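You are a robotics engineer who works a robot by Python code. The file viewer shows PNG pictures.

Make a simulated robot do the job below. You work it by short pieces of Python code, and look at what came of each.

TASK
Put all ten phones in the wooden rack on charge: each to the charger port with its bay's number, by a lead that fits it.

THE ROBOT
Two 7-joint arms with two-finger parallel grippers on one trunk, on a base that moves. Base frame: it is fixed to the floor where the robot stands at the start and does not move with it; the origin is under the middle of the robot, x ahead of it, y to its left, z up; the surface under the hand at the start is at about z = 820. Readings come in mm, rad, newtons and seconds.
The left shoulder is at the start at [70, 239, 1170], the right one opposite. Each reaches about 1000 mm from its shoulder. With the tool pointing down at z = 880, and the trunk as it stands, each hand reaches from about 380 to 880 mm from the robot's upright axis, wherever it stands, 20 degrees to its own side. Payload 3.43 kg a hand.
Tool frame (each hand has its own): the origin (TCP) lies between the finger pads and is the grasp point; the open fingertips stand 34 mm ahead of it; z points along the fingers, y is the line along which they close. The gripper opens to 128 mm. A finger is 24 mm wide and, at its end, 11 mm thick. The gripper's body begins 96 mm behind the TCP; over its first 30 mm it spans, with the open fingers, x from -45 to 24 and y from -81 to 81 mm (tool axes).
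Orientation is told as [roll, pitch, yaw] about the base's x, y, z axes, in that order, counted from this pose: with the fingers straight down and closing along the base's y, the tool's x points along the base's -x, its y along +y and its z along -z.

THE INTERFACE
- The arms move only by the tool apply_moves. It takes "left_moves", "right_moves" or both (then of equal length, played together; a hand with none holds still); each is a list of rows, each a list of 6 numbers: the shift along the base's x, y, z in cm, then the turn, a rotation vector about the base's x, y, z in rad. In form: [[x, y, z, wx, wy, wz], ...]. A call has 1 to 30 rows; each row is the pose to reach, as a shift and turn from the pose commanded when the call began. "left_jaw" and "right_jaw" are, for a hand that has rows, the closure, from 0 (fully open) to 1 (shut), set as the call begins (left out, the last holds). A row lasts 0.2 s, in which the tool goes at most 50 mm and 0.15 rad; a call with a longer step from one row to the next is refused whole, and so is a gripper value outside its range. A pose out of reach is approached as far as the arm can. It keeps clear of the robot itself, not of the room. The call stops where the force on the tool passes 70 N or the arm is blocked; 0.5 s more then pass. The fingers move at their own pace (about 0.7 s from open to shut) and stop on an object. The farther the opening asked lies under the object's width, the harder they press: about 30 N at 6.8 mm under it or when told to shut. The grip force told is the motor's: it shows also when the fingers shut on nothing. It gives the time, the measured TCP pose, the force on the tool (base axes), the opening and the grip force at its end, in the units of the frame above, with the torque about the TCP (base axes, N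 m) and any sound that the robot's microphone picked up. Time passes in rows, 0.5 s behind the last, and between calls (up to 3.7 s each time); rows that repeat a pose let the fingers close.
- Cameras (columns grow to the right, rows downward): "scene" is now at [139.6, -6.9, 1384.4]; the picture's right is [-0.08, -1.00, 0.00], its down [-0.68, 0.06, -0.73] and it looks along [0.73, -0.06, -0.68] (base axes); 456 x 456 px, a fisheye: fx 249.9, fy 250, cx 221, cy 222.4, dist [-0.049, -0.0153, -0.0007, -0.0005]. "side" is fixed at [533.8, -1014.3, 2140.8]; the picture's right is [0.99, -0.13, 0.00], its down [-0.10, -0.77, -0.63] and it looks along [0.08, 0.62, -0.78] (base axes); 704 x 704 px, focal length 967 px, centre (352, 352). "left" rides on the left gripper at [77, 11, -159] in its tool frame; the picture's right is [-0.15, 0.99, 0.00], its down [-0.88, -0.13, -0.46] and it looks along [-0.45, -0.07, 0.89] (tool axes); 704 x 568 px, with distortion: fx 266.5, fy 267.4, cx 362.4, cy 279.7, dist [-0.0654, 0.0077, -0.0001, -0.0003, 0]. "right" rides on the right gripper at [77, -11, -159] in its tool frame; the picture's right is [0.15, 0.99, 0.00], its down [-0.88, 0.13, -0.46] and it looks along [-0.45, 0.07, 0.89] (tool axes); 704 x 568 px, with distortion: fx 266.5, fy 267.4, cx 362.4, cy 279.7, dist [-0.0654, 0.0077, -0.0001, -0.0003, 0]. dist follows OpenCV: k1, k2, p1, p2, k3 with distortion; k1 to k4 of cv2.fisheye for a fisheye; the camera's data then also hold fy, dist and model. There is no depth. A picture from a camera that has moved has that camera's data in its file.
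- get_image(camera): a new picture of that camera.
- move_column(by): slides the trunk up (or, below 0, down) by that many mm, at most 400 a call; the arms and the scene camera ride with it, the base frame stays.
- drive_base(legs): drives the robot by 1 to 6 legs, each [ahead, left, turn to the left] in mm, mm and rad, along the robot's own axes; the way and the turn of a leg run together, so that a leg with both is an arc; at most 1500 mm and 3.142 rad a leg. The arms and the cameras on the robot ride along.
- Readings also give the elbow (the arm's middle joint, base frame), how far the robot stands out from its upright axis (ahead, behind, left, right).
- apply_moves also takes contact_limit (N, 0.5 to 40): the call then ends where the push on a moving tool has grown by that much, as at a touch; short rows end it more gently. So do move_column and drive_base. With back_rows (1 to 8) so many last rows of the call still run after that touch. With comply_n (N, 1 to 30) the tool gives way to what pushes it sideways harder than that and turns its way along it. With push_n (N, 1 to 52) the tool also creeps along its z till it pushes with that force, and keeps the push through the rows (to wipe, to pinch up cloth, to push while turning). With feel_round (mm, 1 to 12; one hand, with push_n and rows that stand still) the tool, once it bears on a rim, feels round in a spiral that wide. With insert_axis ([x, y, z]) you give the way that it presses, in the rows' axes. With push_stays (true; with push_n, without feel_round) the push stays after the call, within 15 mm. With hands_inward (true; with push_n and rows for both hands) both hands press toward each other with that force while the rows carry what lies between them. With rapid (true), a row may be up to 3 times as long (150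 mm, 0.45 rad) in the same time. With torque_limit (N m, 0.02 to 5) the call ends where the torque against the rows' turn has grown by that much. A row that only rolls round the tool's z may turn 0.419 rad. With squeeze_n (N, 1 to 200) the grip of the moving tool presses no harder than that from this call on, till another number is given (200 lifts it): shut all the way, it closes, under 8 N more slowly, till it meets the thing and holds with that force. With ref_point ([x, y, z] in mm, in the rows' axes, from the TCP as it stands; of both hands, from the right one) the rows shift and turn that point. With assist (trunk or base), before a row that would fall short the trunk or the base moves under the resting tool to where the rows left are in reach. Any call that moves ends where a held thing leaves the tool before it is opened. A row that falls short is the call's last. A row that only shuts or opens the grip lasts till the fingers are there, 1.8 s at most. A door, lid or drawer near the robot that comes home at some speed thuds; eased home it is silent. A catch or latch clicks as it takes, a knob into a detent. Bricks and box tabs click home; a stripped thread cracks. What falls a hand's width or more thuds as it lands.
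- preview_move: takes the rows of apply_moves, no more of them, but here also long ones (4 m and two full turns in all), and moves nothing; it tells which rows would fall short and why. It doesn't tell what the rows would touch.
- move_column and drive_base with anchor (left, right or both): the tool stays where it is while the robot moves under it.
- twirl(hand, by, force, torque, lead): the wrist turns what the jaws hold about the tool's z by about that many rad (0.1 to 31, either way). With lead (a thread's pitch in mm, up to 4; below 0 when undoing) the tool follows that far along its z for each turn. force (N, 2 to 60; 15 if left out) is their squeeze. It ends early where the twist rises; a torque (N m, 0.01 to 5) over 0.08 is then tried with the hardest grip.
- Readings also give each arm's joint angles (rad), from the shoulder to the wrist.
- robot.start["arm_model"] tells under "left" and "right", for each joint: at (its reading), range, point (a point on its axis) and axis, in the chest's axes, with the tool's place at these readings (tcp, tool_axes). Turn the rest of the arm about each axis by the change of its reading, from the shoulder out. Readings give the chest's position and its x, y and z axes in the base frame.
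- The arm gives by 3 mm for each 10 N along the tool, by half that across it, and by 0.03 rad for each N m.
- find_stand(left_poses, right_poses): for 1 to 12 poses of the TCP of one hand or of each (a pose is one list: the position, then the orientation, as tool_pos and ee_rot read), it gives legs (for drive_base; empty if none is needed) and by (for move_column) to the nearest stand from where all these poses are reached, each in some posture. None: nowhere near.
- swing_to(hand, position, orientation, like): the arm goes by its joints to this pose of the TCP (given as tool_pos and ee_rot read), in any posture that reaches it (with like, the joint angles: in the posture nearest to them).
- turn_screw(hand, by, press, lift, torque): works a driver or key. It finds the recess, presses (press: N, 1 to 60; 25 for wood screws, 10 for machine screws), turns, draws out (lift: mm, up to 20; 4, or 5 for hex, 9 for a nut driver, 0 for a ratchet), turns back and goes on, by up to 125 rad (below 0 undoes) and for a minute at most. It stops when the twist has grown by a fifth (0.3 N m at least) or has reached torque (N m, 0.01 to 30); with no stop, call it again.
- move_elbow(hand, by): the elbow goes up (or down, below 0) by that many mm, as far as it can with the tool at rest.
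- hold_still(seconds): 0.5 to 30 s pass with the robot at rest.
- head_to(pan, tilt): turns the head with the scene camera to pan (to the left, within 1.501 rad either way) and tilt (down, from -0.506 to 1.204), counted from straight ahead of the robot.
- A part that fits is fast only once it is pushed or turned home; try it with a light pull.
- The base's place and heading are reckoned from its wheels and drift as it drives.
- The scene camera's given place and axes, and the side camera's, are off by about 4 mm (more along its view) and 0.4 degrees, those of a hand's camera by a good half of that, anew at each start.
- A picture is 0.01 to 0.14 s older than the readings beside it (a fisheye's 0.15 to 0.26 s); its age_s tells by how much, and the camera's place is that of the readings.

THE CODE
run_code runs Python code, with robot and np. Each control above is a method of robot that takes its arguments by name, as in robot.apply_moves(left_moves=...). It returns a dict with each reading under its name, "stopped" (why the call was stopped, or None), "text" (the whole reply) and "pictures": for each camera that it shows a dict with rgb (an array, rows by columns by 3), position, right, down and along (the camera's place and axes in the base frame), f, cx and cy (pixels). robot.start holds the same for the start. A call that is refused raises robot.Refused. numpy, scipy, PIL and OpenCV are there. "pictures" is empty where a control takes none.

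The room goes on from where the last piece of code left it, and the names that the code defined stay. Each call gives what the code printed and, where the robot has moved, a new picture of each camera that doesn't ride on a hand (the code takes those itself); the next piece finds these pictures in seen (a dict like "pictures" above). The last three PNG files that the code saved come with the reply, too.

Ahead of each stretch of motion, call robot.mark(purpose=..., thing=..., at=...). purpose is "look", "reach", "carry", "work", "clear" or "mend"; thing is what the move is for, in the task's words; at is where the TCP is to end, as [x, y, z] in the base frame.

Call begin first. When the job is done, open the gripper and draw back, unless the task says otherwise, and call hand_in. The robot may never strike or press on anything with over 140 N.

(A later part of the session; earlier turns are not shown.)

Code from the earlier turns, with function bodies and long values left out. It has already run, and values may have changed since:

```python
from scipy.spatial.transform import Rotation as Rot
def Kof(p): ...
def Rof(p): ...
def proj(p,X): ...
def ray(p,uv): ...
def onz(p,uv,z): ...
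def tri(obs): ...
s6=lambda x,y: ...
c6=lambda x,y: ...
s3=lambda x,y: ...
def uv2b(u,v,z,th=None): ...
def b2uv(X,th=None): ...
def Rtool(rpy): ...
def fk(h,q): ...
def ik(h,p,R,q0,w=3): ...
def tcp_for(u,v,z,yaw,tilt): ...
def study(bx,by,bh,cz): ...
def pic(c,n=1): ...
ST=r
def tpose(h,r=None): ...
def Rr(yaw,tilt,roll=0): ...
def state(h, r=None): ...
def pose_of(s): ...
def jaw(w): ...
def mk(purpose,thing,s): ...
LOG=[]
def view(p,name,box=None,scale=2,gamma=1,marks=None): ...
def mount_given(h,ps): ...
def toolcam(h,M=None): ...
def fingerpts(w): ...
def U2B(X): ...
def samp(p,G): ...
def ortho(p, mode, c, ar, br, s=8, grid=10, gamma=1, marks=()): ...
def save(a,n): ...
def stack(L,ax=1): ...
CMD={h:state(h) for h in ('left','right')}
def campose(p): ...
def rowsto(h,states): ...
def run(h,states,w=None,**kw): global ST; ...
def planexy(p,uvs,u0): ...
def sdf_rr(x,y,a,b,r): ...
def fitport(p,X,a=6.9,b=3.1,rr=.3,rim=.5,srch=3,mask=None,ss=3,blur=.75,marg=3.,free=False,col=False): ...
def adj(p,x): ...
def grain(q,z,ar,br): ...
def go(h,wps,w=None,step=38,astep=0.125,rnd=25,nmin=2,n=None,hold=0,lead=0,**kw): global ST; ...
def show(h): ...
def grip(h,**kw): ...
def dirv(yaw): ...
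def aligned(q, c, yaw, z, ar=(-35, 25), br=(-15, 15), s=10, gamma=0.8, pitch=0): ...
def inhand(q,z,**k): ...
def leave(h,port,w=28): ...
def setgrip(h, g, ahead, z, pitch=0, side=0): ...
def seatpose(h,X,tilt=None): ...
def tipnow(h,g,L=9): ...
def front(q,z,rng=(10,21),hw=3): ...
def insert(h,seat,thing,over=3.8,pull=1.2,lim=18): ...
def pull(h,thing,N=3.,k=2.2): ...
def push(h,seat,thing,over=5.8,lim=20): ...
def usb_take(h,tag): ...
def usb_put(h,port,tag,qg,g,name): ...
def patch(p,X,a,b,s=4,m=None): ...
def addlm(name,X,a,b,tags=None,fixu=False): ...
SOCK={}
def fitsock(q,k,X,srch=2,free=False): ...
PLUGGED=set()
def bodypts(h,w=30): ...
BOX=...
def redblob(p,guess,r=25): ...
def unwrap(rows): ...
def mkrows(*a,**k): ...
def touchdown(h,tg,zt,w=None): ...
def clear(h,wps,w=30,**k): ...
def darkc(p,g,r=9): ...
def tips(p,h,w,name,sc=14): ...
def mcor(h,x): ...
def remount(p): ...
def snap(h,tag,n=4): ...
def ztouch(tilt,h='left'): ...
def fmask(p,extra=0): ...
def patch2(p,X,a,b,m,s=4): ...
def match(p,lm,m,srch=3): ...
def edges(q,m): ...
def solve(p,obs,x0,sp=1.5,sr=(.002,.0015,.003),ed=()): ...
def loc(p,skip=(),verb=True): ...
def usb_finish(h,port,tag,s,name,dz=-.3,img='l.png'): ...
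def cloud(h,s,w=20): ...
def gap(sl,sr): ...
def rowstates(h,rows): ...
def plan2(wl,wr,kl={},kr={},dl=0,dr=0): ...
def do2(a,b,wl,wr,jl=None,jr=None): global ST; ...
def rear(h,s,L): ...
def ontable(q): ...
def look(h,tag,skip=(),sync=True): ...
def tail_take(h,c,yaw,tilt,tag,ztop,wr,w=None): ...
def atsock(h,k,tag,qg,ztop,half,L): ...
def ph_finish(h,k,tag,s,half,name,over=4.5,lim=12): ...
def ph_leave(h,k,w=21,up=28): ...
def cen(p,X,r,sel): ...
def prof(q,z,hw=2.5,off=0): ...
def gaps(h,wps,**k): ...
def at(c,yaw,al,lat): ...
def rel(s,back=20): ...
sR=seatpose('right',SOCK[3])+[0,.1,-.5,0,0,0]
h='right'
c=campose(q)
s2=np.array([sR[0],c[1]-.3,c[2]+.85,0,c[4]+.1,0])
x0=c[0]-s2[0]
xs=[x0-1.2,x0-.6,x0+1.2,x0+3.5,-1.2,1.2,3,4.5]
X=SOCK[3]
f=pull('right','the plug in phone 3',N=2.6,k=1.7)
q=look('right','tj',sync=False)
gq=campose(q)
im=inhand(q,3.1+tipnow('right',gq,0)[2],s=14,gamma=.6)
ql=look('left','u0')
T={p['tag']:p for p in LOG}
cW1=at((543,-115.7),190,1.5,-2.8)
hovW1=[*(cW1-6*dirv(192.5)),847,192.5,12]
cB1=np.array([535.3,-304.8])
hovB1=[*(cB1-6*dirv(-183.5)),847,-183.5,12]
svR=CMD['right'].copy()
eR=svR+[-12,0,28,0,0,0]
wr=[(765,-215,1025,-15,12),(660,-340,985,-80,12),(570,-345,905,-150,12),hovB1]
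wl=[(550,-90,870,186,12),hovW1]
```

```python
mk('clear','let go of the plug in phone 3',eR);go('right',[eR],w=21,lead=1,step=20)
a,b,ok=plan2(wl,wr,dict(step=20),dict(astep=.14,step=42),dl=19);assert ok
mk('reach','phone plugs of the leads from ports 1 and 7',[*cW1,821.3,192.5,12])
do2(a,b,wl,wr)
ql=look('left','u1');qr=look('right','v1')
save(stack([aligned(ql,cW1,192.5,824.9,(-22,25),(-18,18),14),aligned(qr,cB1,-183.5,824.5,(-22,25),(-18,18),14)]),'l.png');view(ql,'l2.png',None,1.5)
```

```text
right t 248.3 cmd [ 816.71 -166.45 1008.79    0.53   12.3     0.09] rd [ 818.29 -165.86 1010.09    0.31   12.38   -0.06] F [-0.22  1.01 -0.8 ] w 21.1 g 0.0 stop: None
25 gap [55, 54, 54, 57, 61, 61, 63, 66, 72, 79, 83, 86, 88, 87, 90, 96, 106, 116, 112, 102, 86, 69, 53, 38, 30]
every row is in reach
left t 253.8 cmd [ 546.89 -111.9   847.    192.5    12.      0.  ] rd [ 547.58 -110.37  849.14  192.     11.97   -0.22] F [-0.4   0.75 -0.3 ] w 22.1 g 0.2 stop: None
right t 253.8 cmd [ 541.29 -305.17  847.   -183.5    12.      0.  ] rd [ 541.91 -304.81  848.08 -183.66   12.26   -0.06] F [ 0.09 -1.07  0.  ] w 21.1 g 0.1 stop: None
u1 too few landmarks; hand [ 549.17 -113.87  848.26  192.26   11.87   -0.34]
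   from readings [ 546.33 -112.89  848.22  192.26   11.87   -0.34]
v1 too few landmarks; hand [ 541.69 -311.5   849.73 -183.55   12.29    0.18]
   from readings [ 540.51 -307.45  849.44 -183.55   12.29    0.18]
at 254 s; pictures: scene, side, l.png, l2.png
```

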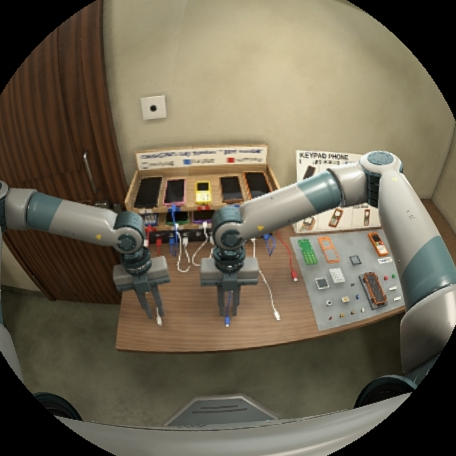

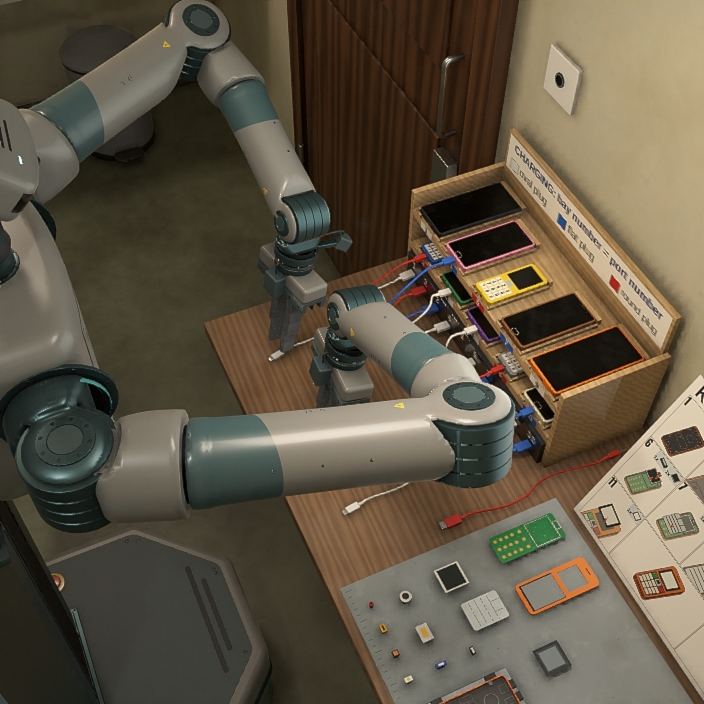

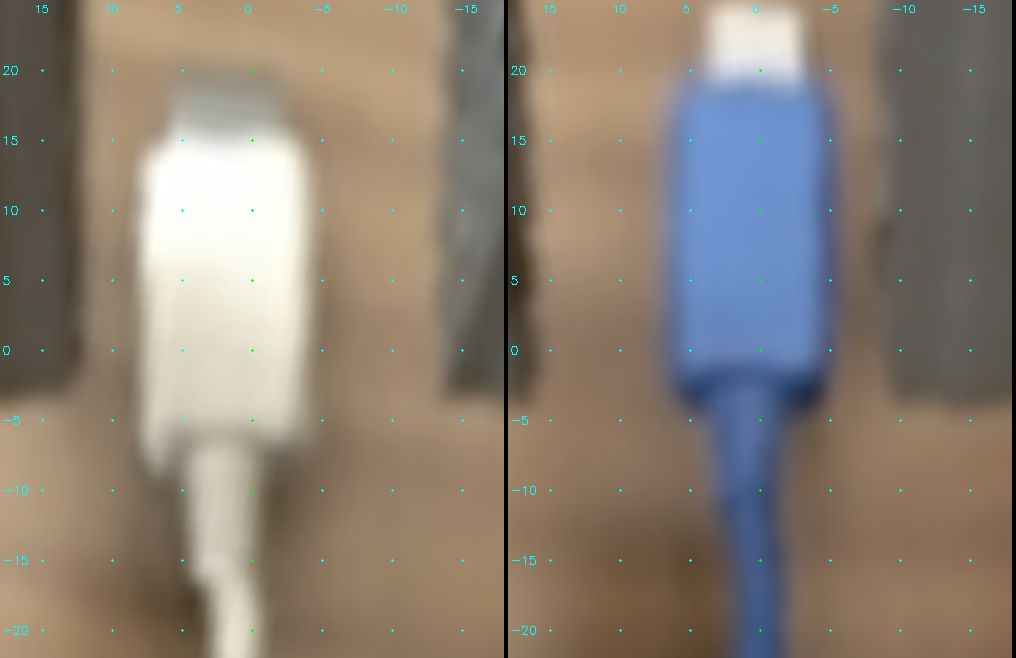

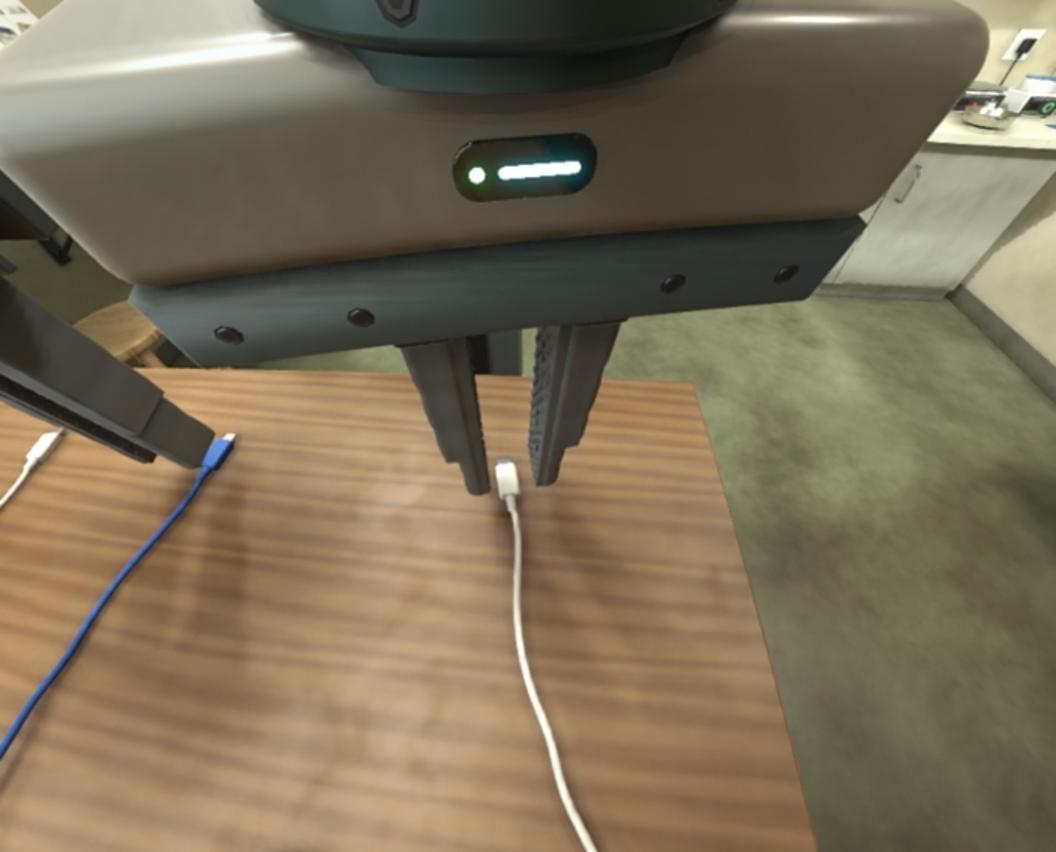

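```python
CMD['left']=campose(ql);CMD['right']=campose(qr)
c=at(cW1,192.5,1.3,1.9)
mk('reach','oval plug of the white lead from port 1',[*c,821.3,191.8,12])
qgL,g,ah=tail_take('left',c,191.8,12,'u',824.9,(10,12.5));gL=g.copy();ahL=ah
```

```text
left t 256.4 cmd [ 540.18 -115.34  816.79  191.8    12.      0.  ] rd [ 540.96 -111.73  821.96  191.99   12.15    0.28] F [ 0.14  0.48 -0.1 ] w 22.1 g 0.1 stop: stopped in row 10 (left hand): the force on the tool changed by as much as was asked; the commanded pose now lies on the row's line, as far along as the tool got
ut too few landmarks; hand [ 542.53 -116.62  821.03  192.39   12.11    0.25]
   from readings [ 539.69 -114.94  821.02  192.39   12.11    0.25]
touch height off by -0.2935639778963832
left t 256.9 cmd [ 539.69 -114.94  821.32  192.39   12.11    0.25] rd [ 541.79 -112.07  823.36  191.88   12.15    0.28] F [-0.25 -0.13  0.  ] w 11.0 g 30.0 stop: None
ug too few landmarks; hand [ 543.12 -117.32  820.92  192.36   12.26    0.22]
   from readings [ 540.4  -115.46  821.67  192.36   12.26    0.22]
[ 540.4  -115.46  821.35  192.36   12.26    0.22] ahead 12.899999999999995
at 257 s; pictures: scene, side, l.png
```

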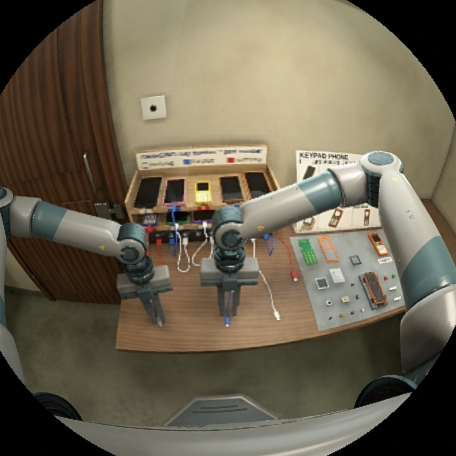

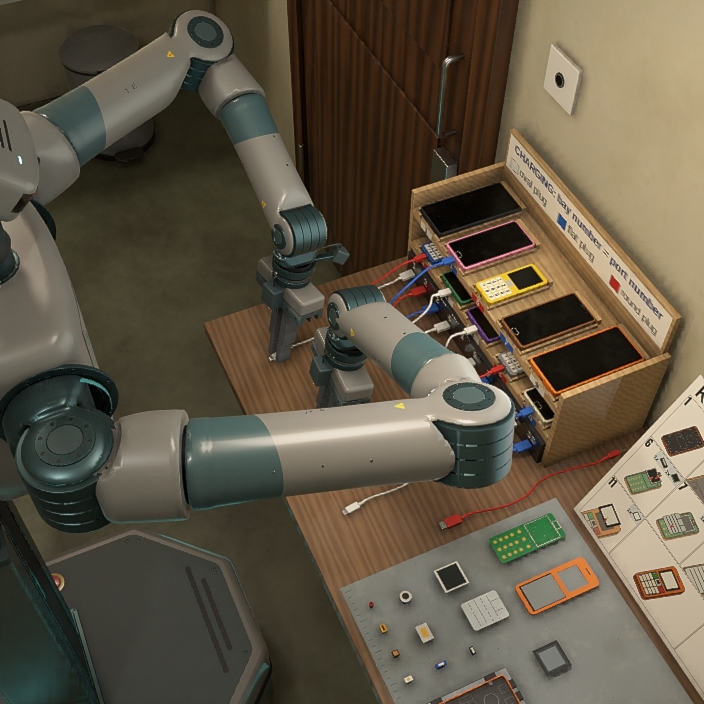

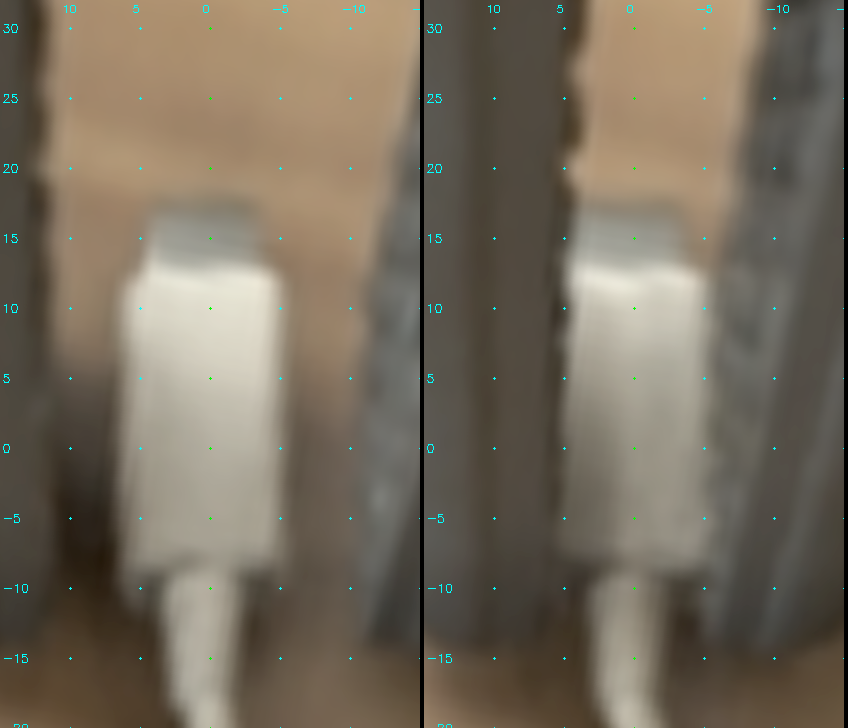

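```python
setgrip('left',gL,12.9,821.6,side=.3)
c=at(cB1,-183.5,4.9,.8)
mk('reach','flat plug of the blue lead from port 7',[*c,823,-184.3,12])
qgR,g,ah=tail_take('right',c,-184.3,12,'v',824.5,(9.5,12.5));gR=g.copy();ahR=ah
```

```text
right t 259.5 cmd [ 530.36 -305.3   818.49 -184.3    12.      0.  ] rd [ 532.58 -302.49  822.24 -184.54   11.98   -0.39] F [-0.11  0.34 -0.8 ] w 21.1 g 0.0 stop: stopped in row 10 (right hand): the force on the tool changed by as much as was asked; the commanded pose now lies on the row's line, as far along as the tool got
vt too few landmarks; hand [ 532.13 -308.88  822.96 -184.41   12.03    0.04]
   from readings [ 531.08 -304.98  823.14 -184.41   12.03    0.04]
touch height off by 0.13754090888176052
right t 260.1 cmd [ 531.08 -304.98  823.   -184.41   12.03    0.04] rd [ 532.37 -302.96  822.45 -184.54   12.09   -0.39] F [ 0.1  -0.03 -0.2 ] w 11.0 g 30.0 stop: None
vg too few landmarks; hand [ 531.84 -309.29  823.17 -184.4    12.09    0.04]
   from readings [ 530.83 -305.42  823.35 -184.4    12.09    0.04]
[ 530.83 -305.42  823.01 -184.4    12.09    0.04] ahead 13.399999999999993
at 260 s; pictures: scene, side, l.png
```

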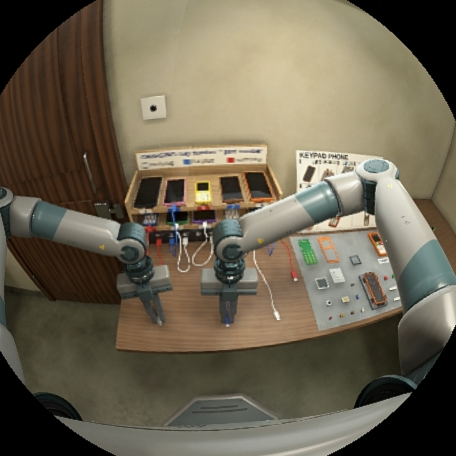

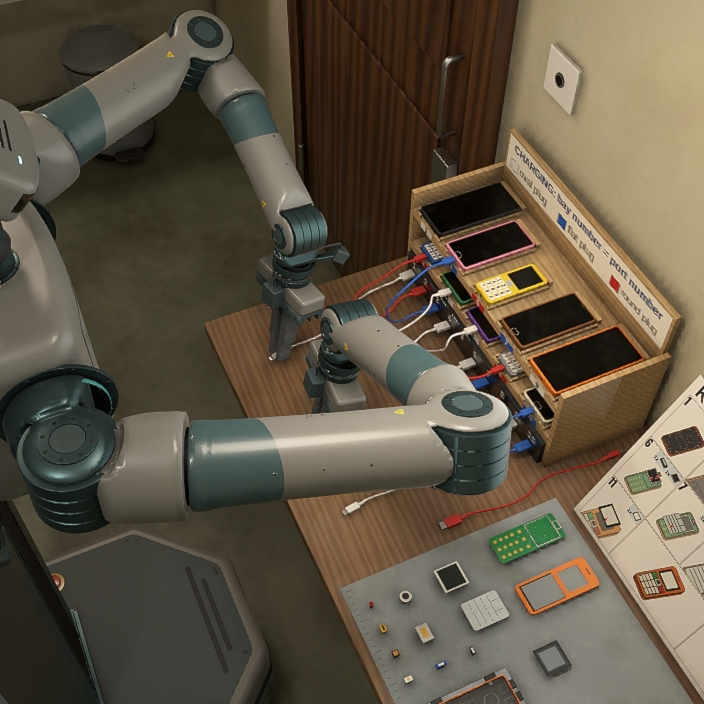

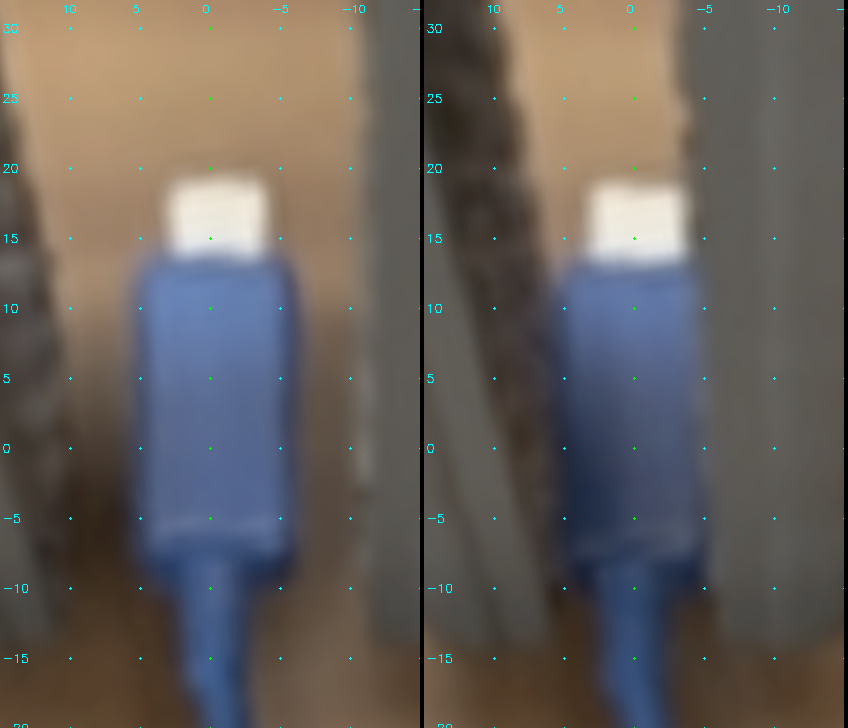

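```python
setgrip('right',gR,13.4,821.4,side=-.2)
sL=seatpose('left',SOCK[1]);preL=sL+[-13.5,0,0,0,0,0]
sR=seatpose('right',SOCK[7]);preR=sR+[-13.5,0,0,0,0,0];print(sL,sR)
wl=[(556,-100,848,188,12),(590,-45,872,160,12),(655,-25,935,112,12),(745,-42,992,45,12),(798,-72,sL[2]+5,5,sL[4]),preL]
wr=[(553,-312,858,-178,12),(650,-378,950,-115,12),(745,-380,995,-45,12),(798,-352,sR[2]+5,-5,sR[4]),preR]
k=dict(astep=.142,n=27)
a,b,ok=plan2(wl,wr,k,k)
for hh,rows in (('left',a),('right',b)):
    B=bodypts(hh,12);best=[]
    for x in rowstates(hh,rows):
        p,R=pose_of(x);X=b2uv(p+B@R.T)
        d=[np.linalg.norm(np.maximum(0,np.maximum(np.array(bb)[:,0]-X,X-np.array(bb)[:,1])),axis=1).min() for bb in BOX];best.append(int(min(d[:6]+d[7:])))
    print(hh,best)
    r=np.array([[0]*6]+rows);print(np.linalg.norm(np.diff(r[:,:3],axis=0),axis=1).max(),max(np.linalg.norm((Rot.from_rotvec(r[i+1,3:])*Rot.from_rotvec(r[i,3:]).inv()).as_rotvec()) for i in range(len(rows))))
```

```text
[832.1  -74.1  979.75   0.    12.26   0.  ] [ 831.6  -349.4   981.61    0.     12.09    0.  ]
27 gap [39, 61, 72, 84, 94, 104, 92, 81, 74, 68, 63, 59, 59, 61, 60, 63, 71, 84, 99, 103, 110, 115, 109, 106, 107, 110, 113]
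every row is in reach
left [149, 141, 134, 128, 125, 124, 119, 110, 106, 106, 102, 101, 104, 105, 101, 101, 103, 94, 86, 77, 68, 58, 50, 41, 32, 22, 10]
2.5287928008043683 0.13167060792428023
right [160, 149, 141, 138, 137, 139, 133, 129, 126, 122, 120, 119, 119, 120, 118, 109, 100, 93, 84, 75, 66, 57, 49, 40, 31, 21, 11]
2.757601962230953 0.12607031177388067
at 260 s; pictures: scene, side
```

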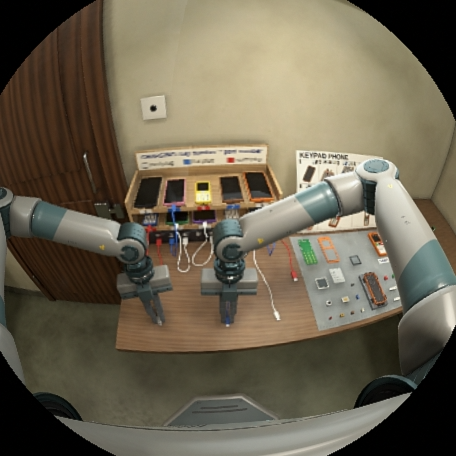

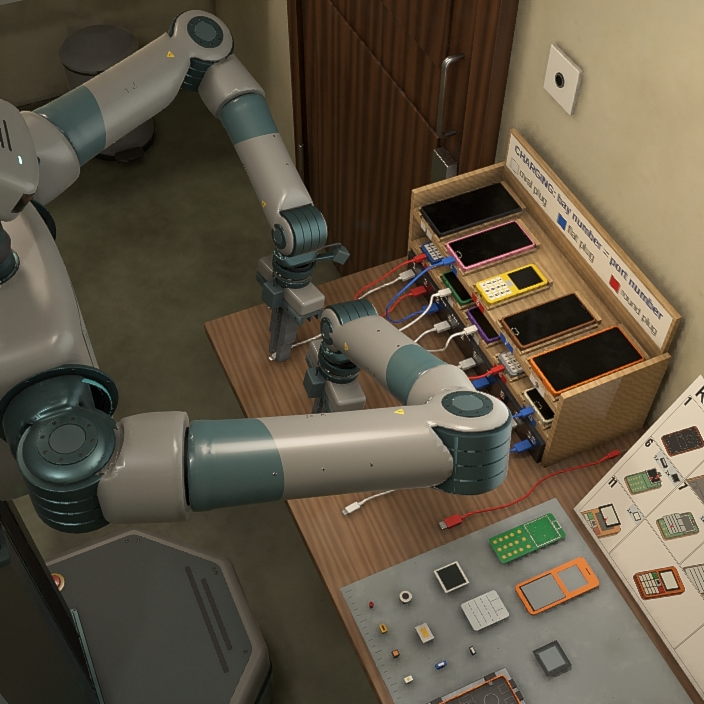

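```python
assert ok
mk('carry','phone plugs to phones 1 and 7',preL)
do2(a,b,wl,wr)
q=atsock('left',1,'u',qgL,824.9,3.3,7)
```

```text
left t 266.1 cmd [818.6  -74.1  979.75   0.    12.26   0.  ] rd [820.2  -70.48 980.98  -0.18  12.26   0.06] F [-0.32 -1.05 -1.1 ] w 11.0 g 29.5 stop: None
right t 266.1 cmd [ 818.1  -349.4   981.61    0.     12.09    0.  ] rd [ 818.17 -347.06  980.35    0.24   12.09   -0.39] F [ 0.3 -0.4 -0.3] w 11.0 g 29.7 stop: None
up L8 L5 edges 5 dx [-1.92 -0.62 -0.81] drot [0.16 0.07 0.47] rms 0.11 hand [817.56 -71.52 980.31   0.2   12.3    0.08]
tip err [-7.54  2.65  0.58]
at 266 s; pictures: scene, side, l.png, l2.png
```

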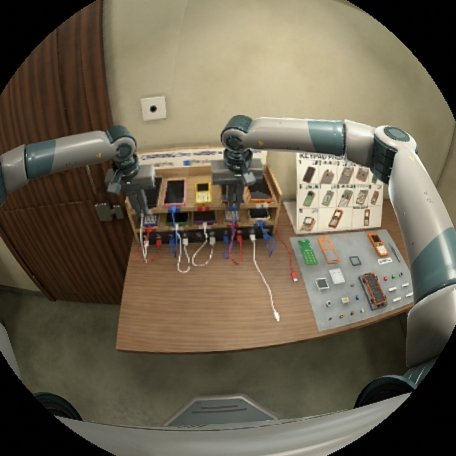

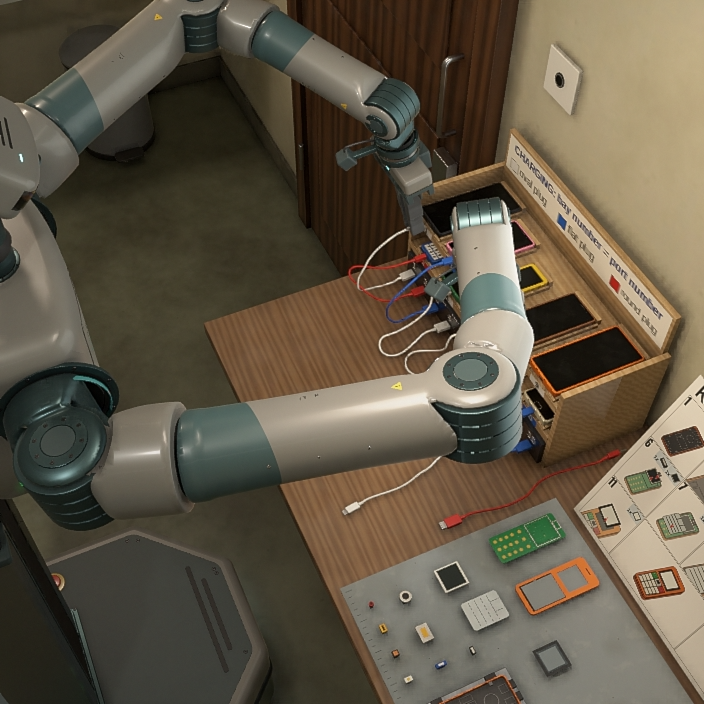

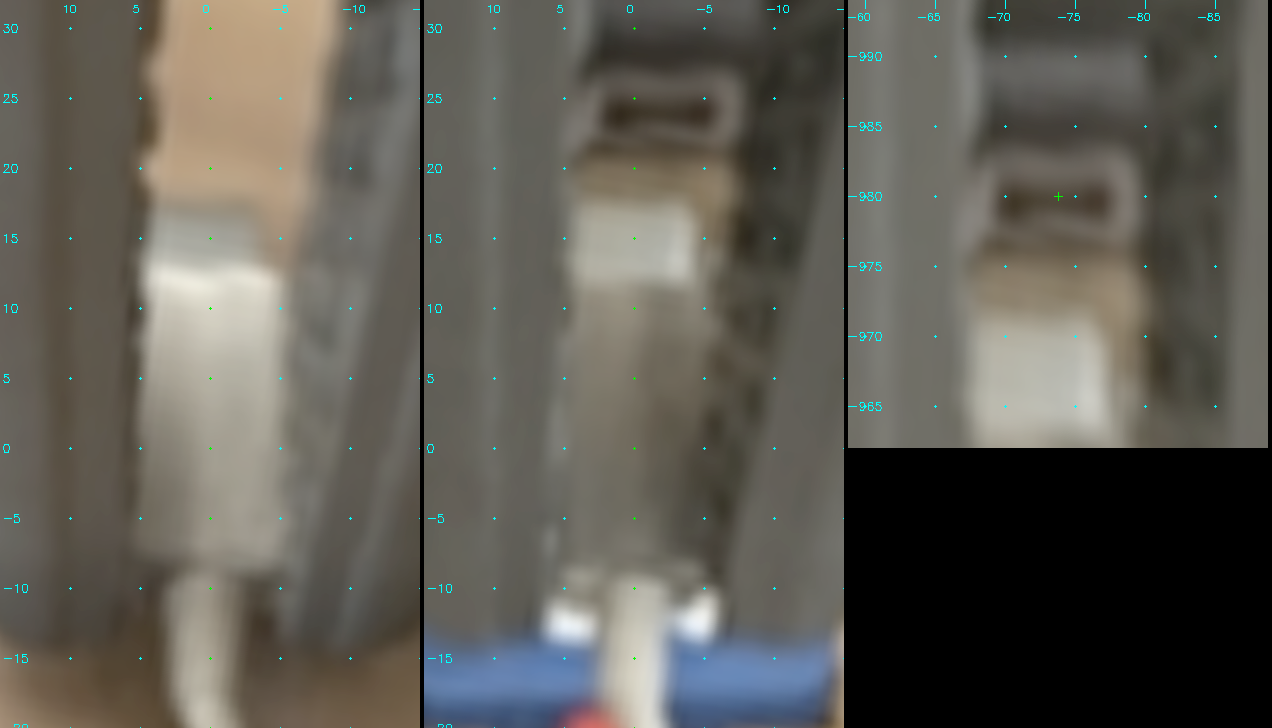

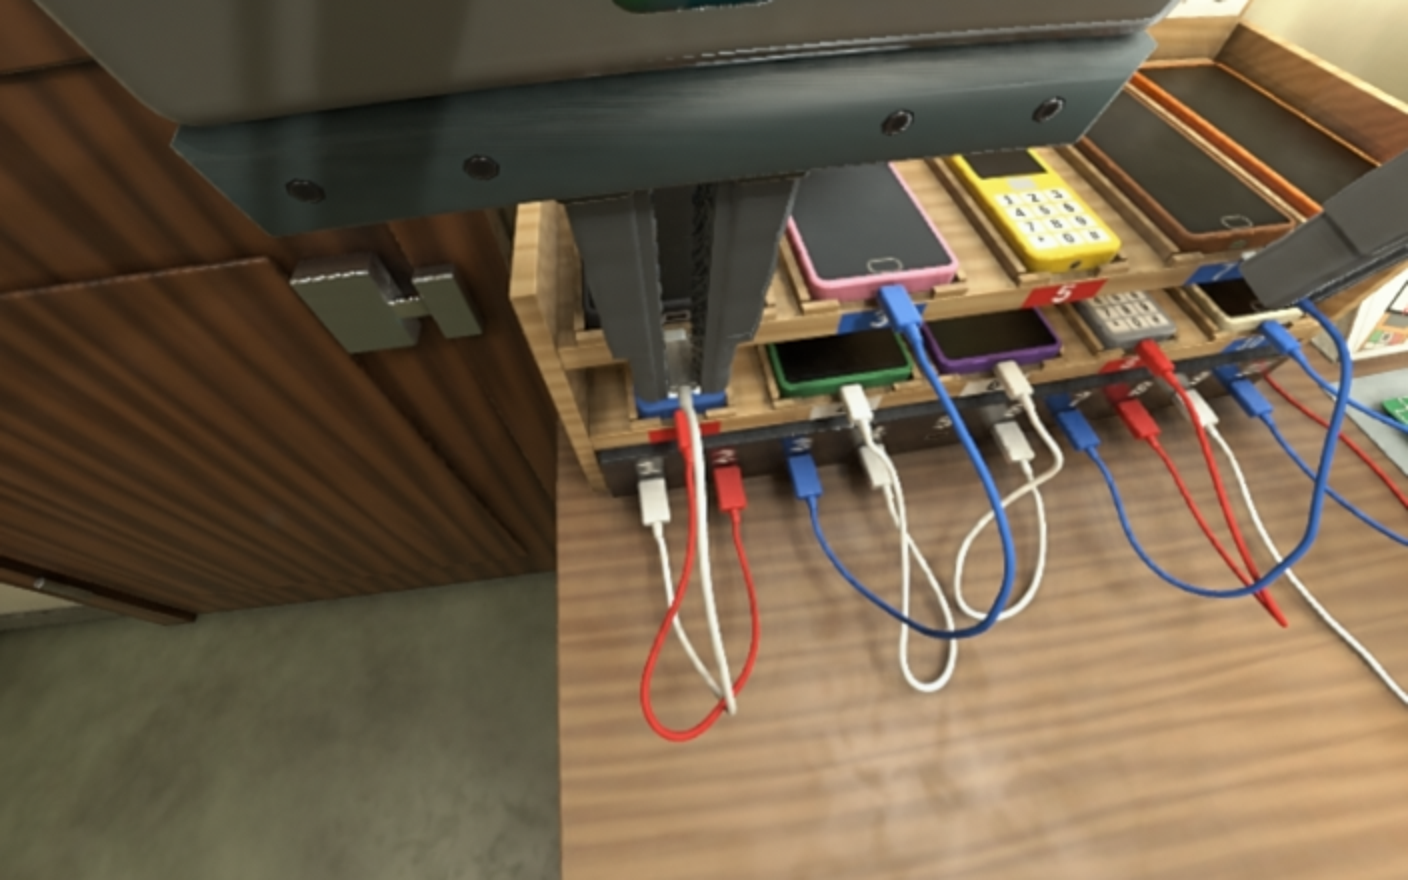

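```python
def ph_finish(h,k,tag,s,half,name,over=4.5,lim=12):
    ok=push(h,s,'press the %s into phone %d'%(name,k),over=over,lim=lim)
    q=look(h,tag+'i',sync=False);gq=campose(q);print('face',tipnow(h,gq,0));X=SOCK[k]
    ims=[inhand(q,half+tipnow(h,gq,0)[2],s=14,gamma=.6),ortho(q,'front',845,(X[2]-18,X[2]+14),(X[1]-15,X[1]+15),14,5,.6,marks=[(X[2],X[1])])];save(stack(ims),'l.png')
    assert ok
    f=pull(h,'the plug in phone %d'%k,N=2.8,k=1.85)
    q=look(h,tag+'j',sync=False);gq=campose(q);print('face',tipnow(h,gq,0));save(stack(ims+[inhand(q,half+tipnow(h,gq,0)[2],s=14,gamma=.6)]),'l.png')
    CMD[h]=gq-[f/1.85,0,0,0,0,0];PLUGGED.add(k);return q
q=ph_finish('left',1,'u',sL+[0,.35,-.15,0,0,0],3.3,'oval plug')
```

```text
left t 268.2 cmd [836.6  -73.75 979.6    0.    12.26   0.  ] rd [834.52 -71.88 981.58  -0.76  11.52   0.  ] F [-10.51  -0.91   1.  ] w 11.0 g 29.9 stop: None
    ['heard: snap']
ui too few landmarks; hand [832.98 -73.72 979.18  -0.35  11.53   0.23]
   from readings [833.23 -74.07 979.9   -0.35  11.53   0.23]
face [846.13 -73.85 979.99]
left t 269.0 cmd [829.41 -73.75 979.6    0.    12.26   0.  ] rd [834.34 -72.5  980.7   -0.65  12.43   0.  ] F [ 3.41  0.23 -0.3 ] w 11.0 g 29.9 stop: None
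uj too few landmarks; hand [832.46 -74.02 979.52  -0.24  12.51   0.2 ]
   from readings [832.88 -74.54 979.64  -0.24  12.51   0.2 ]
face [845.78 -74.29 979.95]
at 269 s; pictures: scene, side, l.png
```

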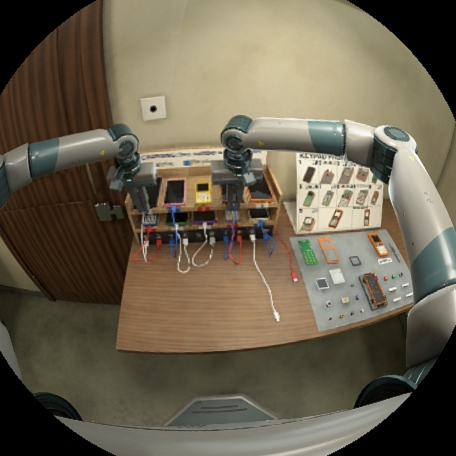

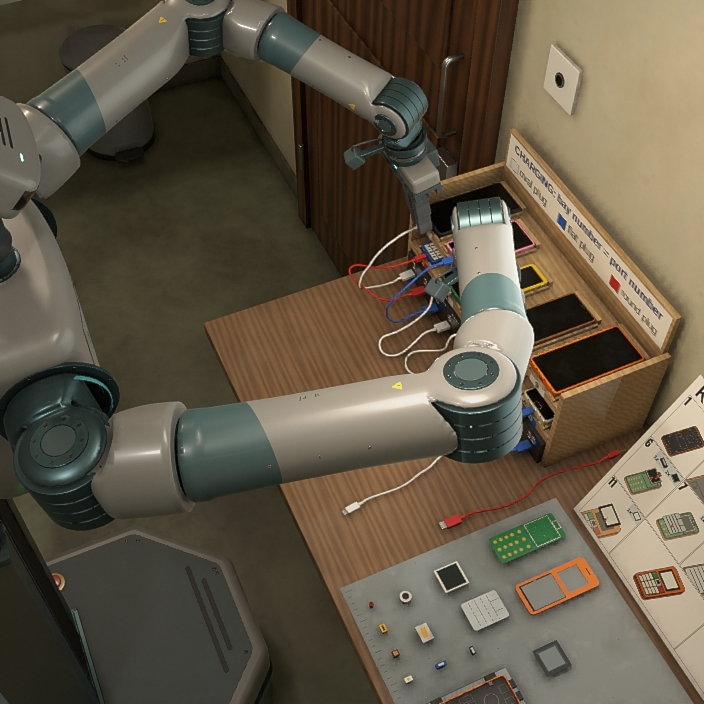

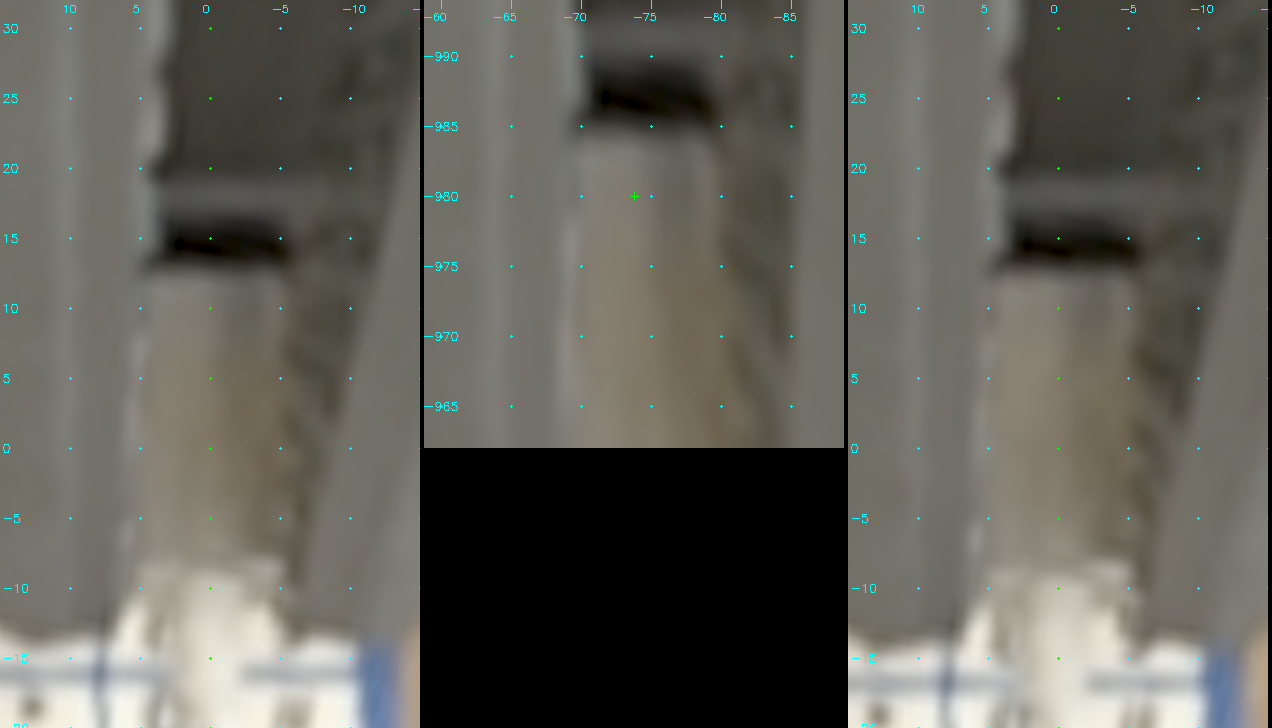

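```python
ph_leave('left',1)
q=atsock('right',7,'v',qgR,824.5,3.1,7)
```

```text
left t 270.5 cmd [ 819.04  -74.54 1007.64   -0.24   12.51    0.2 ] rd [ 819.92  -73.13 1008.85   -0.59   12.03    0.  ] F [-0.58  0.49  0.8 ] w 20.9 g 0.1 stop: None
vp d7 d8 L5 L9 edges 13 dx [ 0.29 -2.2   0.91] drot [-0.12  0.11  0.22] rms 0.1 hand [ 818.53 -348.41  982.13    0.37   11.94   -0.33]
tip err [-6.07  1.11  0.47]
at 270 s; pictures: scene, side, l.png, l2.png
```

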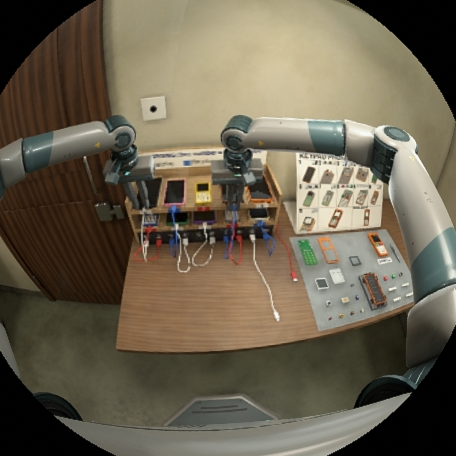

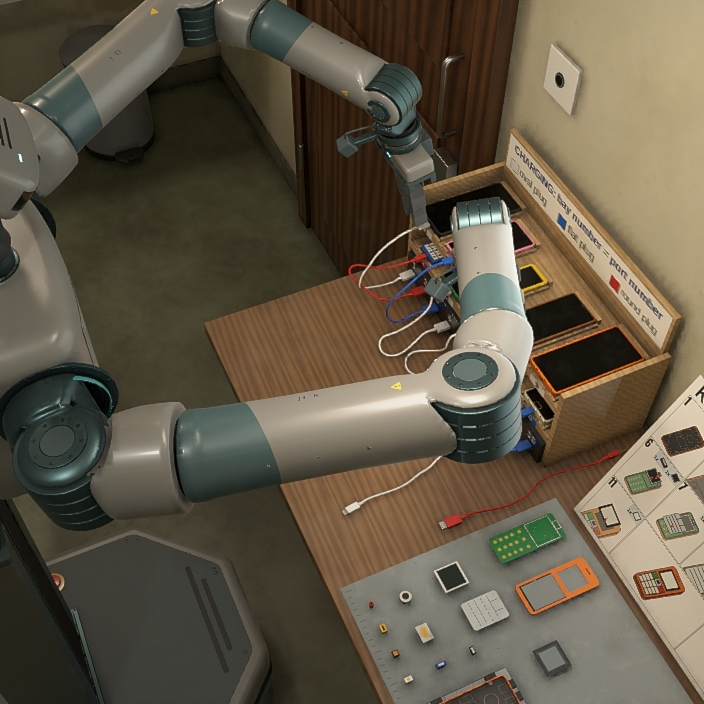

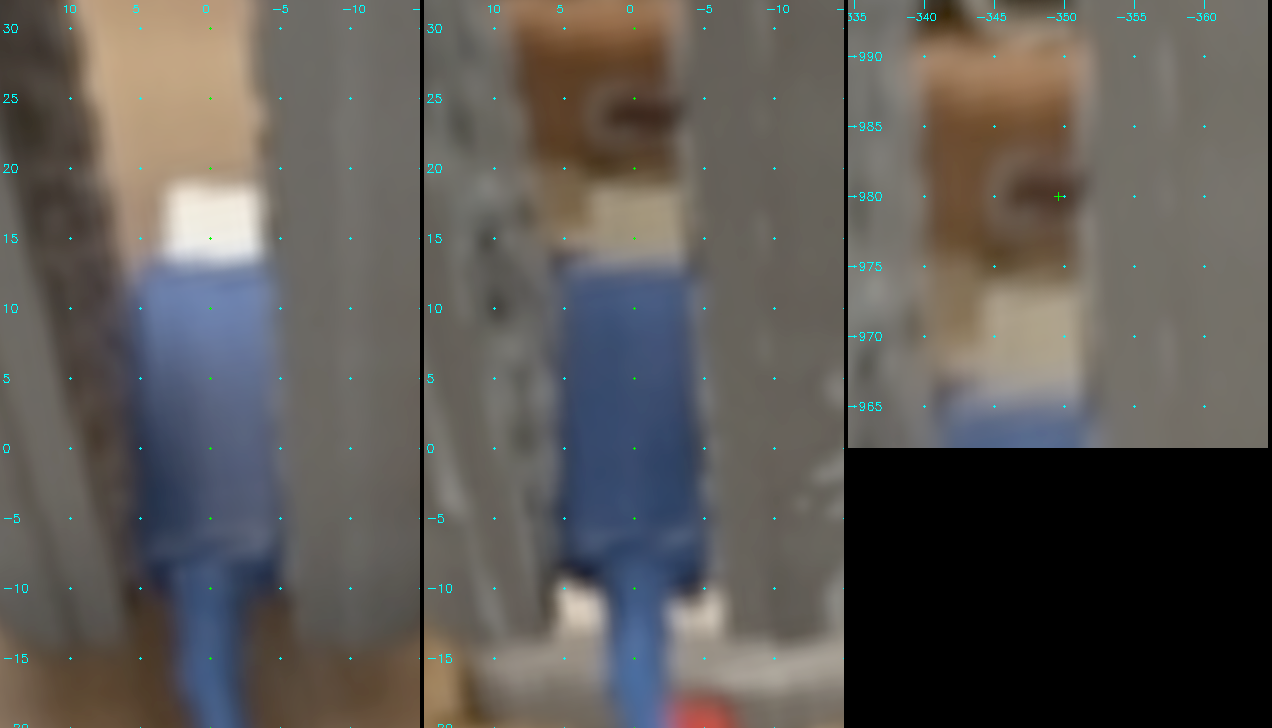

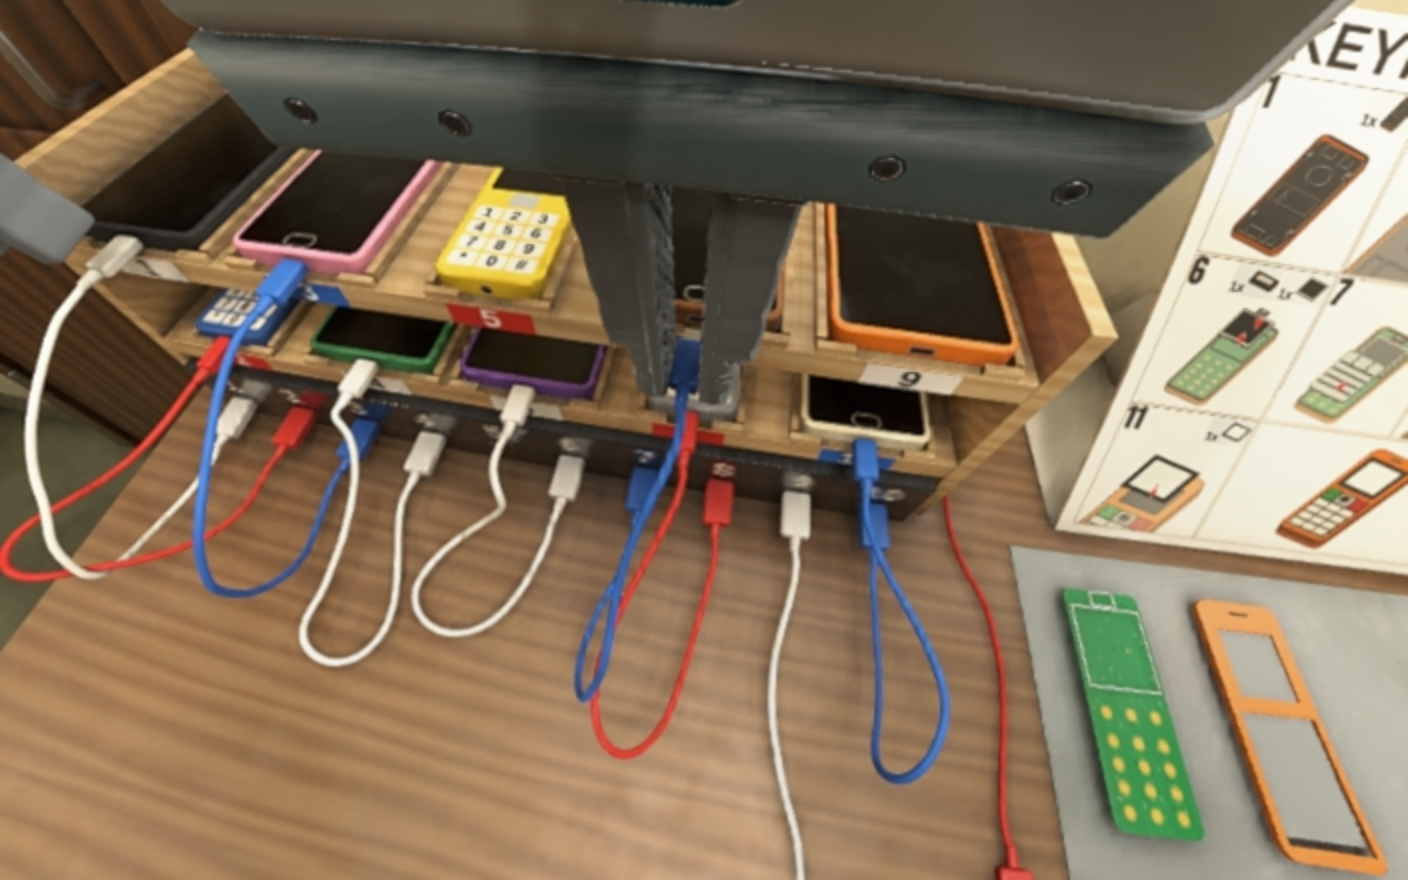

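```python
T={p['tag']:p for p in LOG}
rows=[]
for t,ks in (('tp',(1,3,5)),('ti',(1,3,5)),('ti2',(1,3,5)),('vp',(5,7,9))):
    qq=T[t]['L'];print(t,campose(qq))
    rows.append(stack([ortho(qq,'front',845,(973,987),(SOCK[k][1]-9,SOCK[k][1]+9),22,2,.7,marks=[(SOCK[k][2],SOCK[k][1])]) for k in ks]))
save(stack(rows,0),'l.png')
```

```text
tp [ 817.03 -164.47  982.96   -0.03   12.45    0.04]
ti [ 824.41 -165.44  980.75   -0.08   12.1     0.02]
ti2 [ 831.13 -166.16  981.23    0.55   11.42    0.07]
vp [ 818.53 -348.41  982.13    0.37   11.94   -0.33]
at 270 s; pictures: l.png
```

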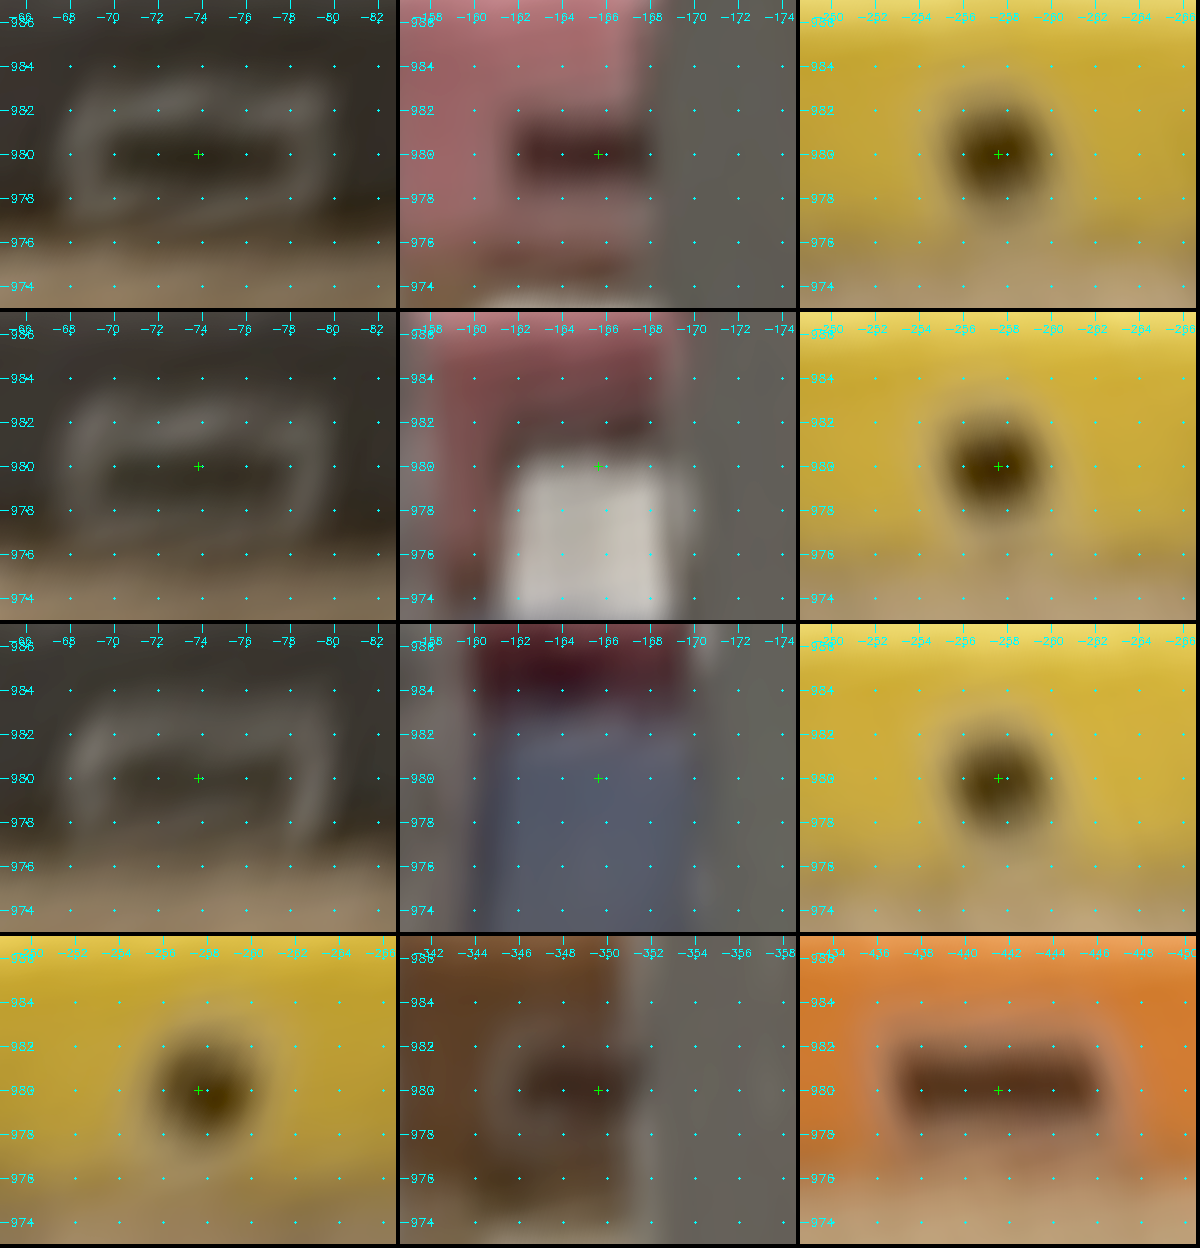

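```python
q=ph_finish('right',7,'v',sR+[0,-.45,-.15,0,0,0],3.1,'flat plug')
```

```text
right t 273.0 cmd [ 836.1  -349.85  981.46    0.     12.09    0.  ] rd [ 830.97 -347.87  980.8    -0.29   11.63    0.06] F [-4.67 -0.58  1.3 ] w 11.0 g 29.8 stop: stopped in row 9 (right hand): the force on the tool changed by as much as was asked; the commanded pose now lies on the row's line, as far along as the tool got
    ['heard: snap']
vi L5 L9 edges 8 dx [ 1.   -2.84  0.74] drot [-0.15  0.19  0.2 ] rms 0.09 hand [ 831.6  -349.26  981.94   -0.07   11.44    0.03]
face [ 844.98 -349.48  980.18]
right t 273.7 cmd [ 826.93 -347.87  980.8    -0.29   11.63    0.06] rd [ 830.83 -347.9   980.58   -0.18   12.32    0.06] F [3.85 0.3  4.3 ] w 11.0 g 29.8 stop: None
vj L5 L9 edges 4 dx [ 1.16 -2.45  1.24] drot [-0.14  0.19  0.19] rms 0.11 hand [ 831.5  -349.31  981.67   -0.08   12.2     0.05]
face [ 844.9  -349.53  980.08]
at 274 s; pictures: scene, side, l.png
```

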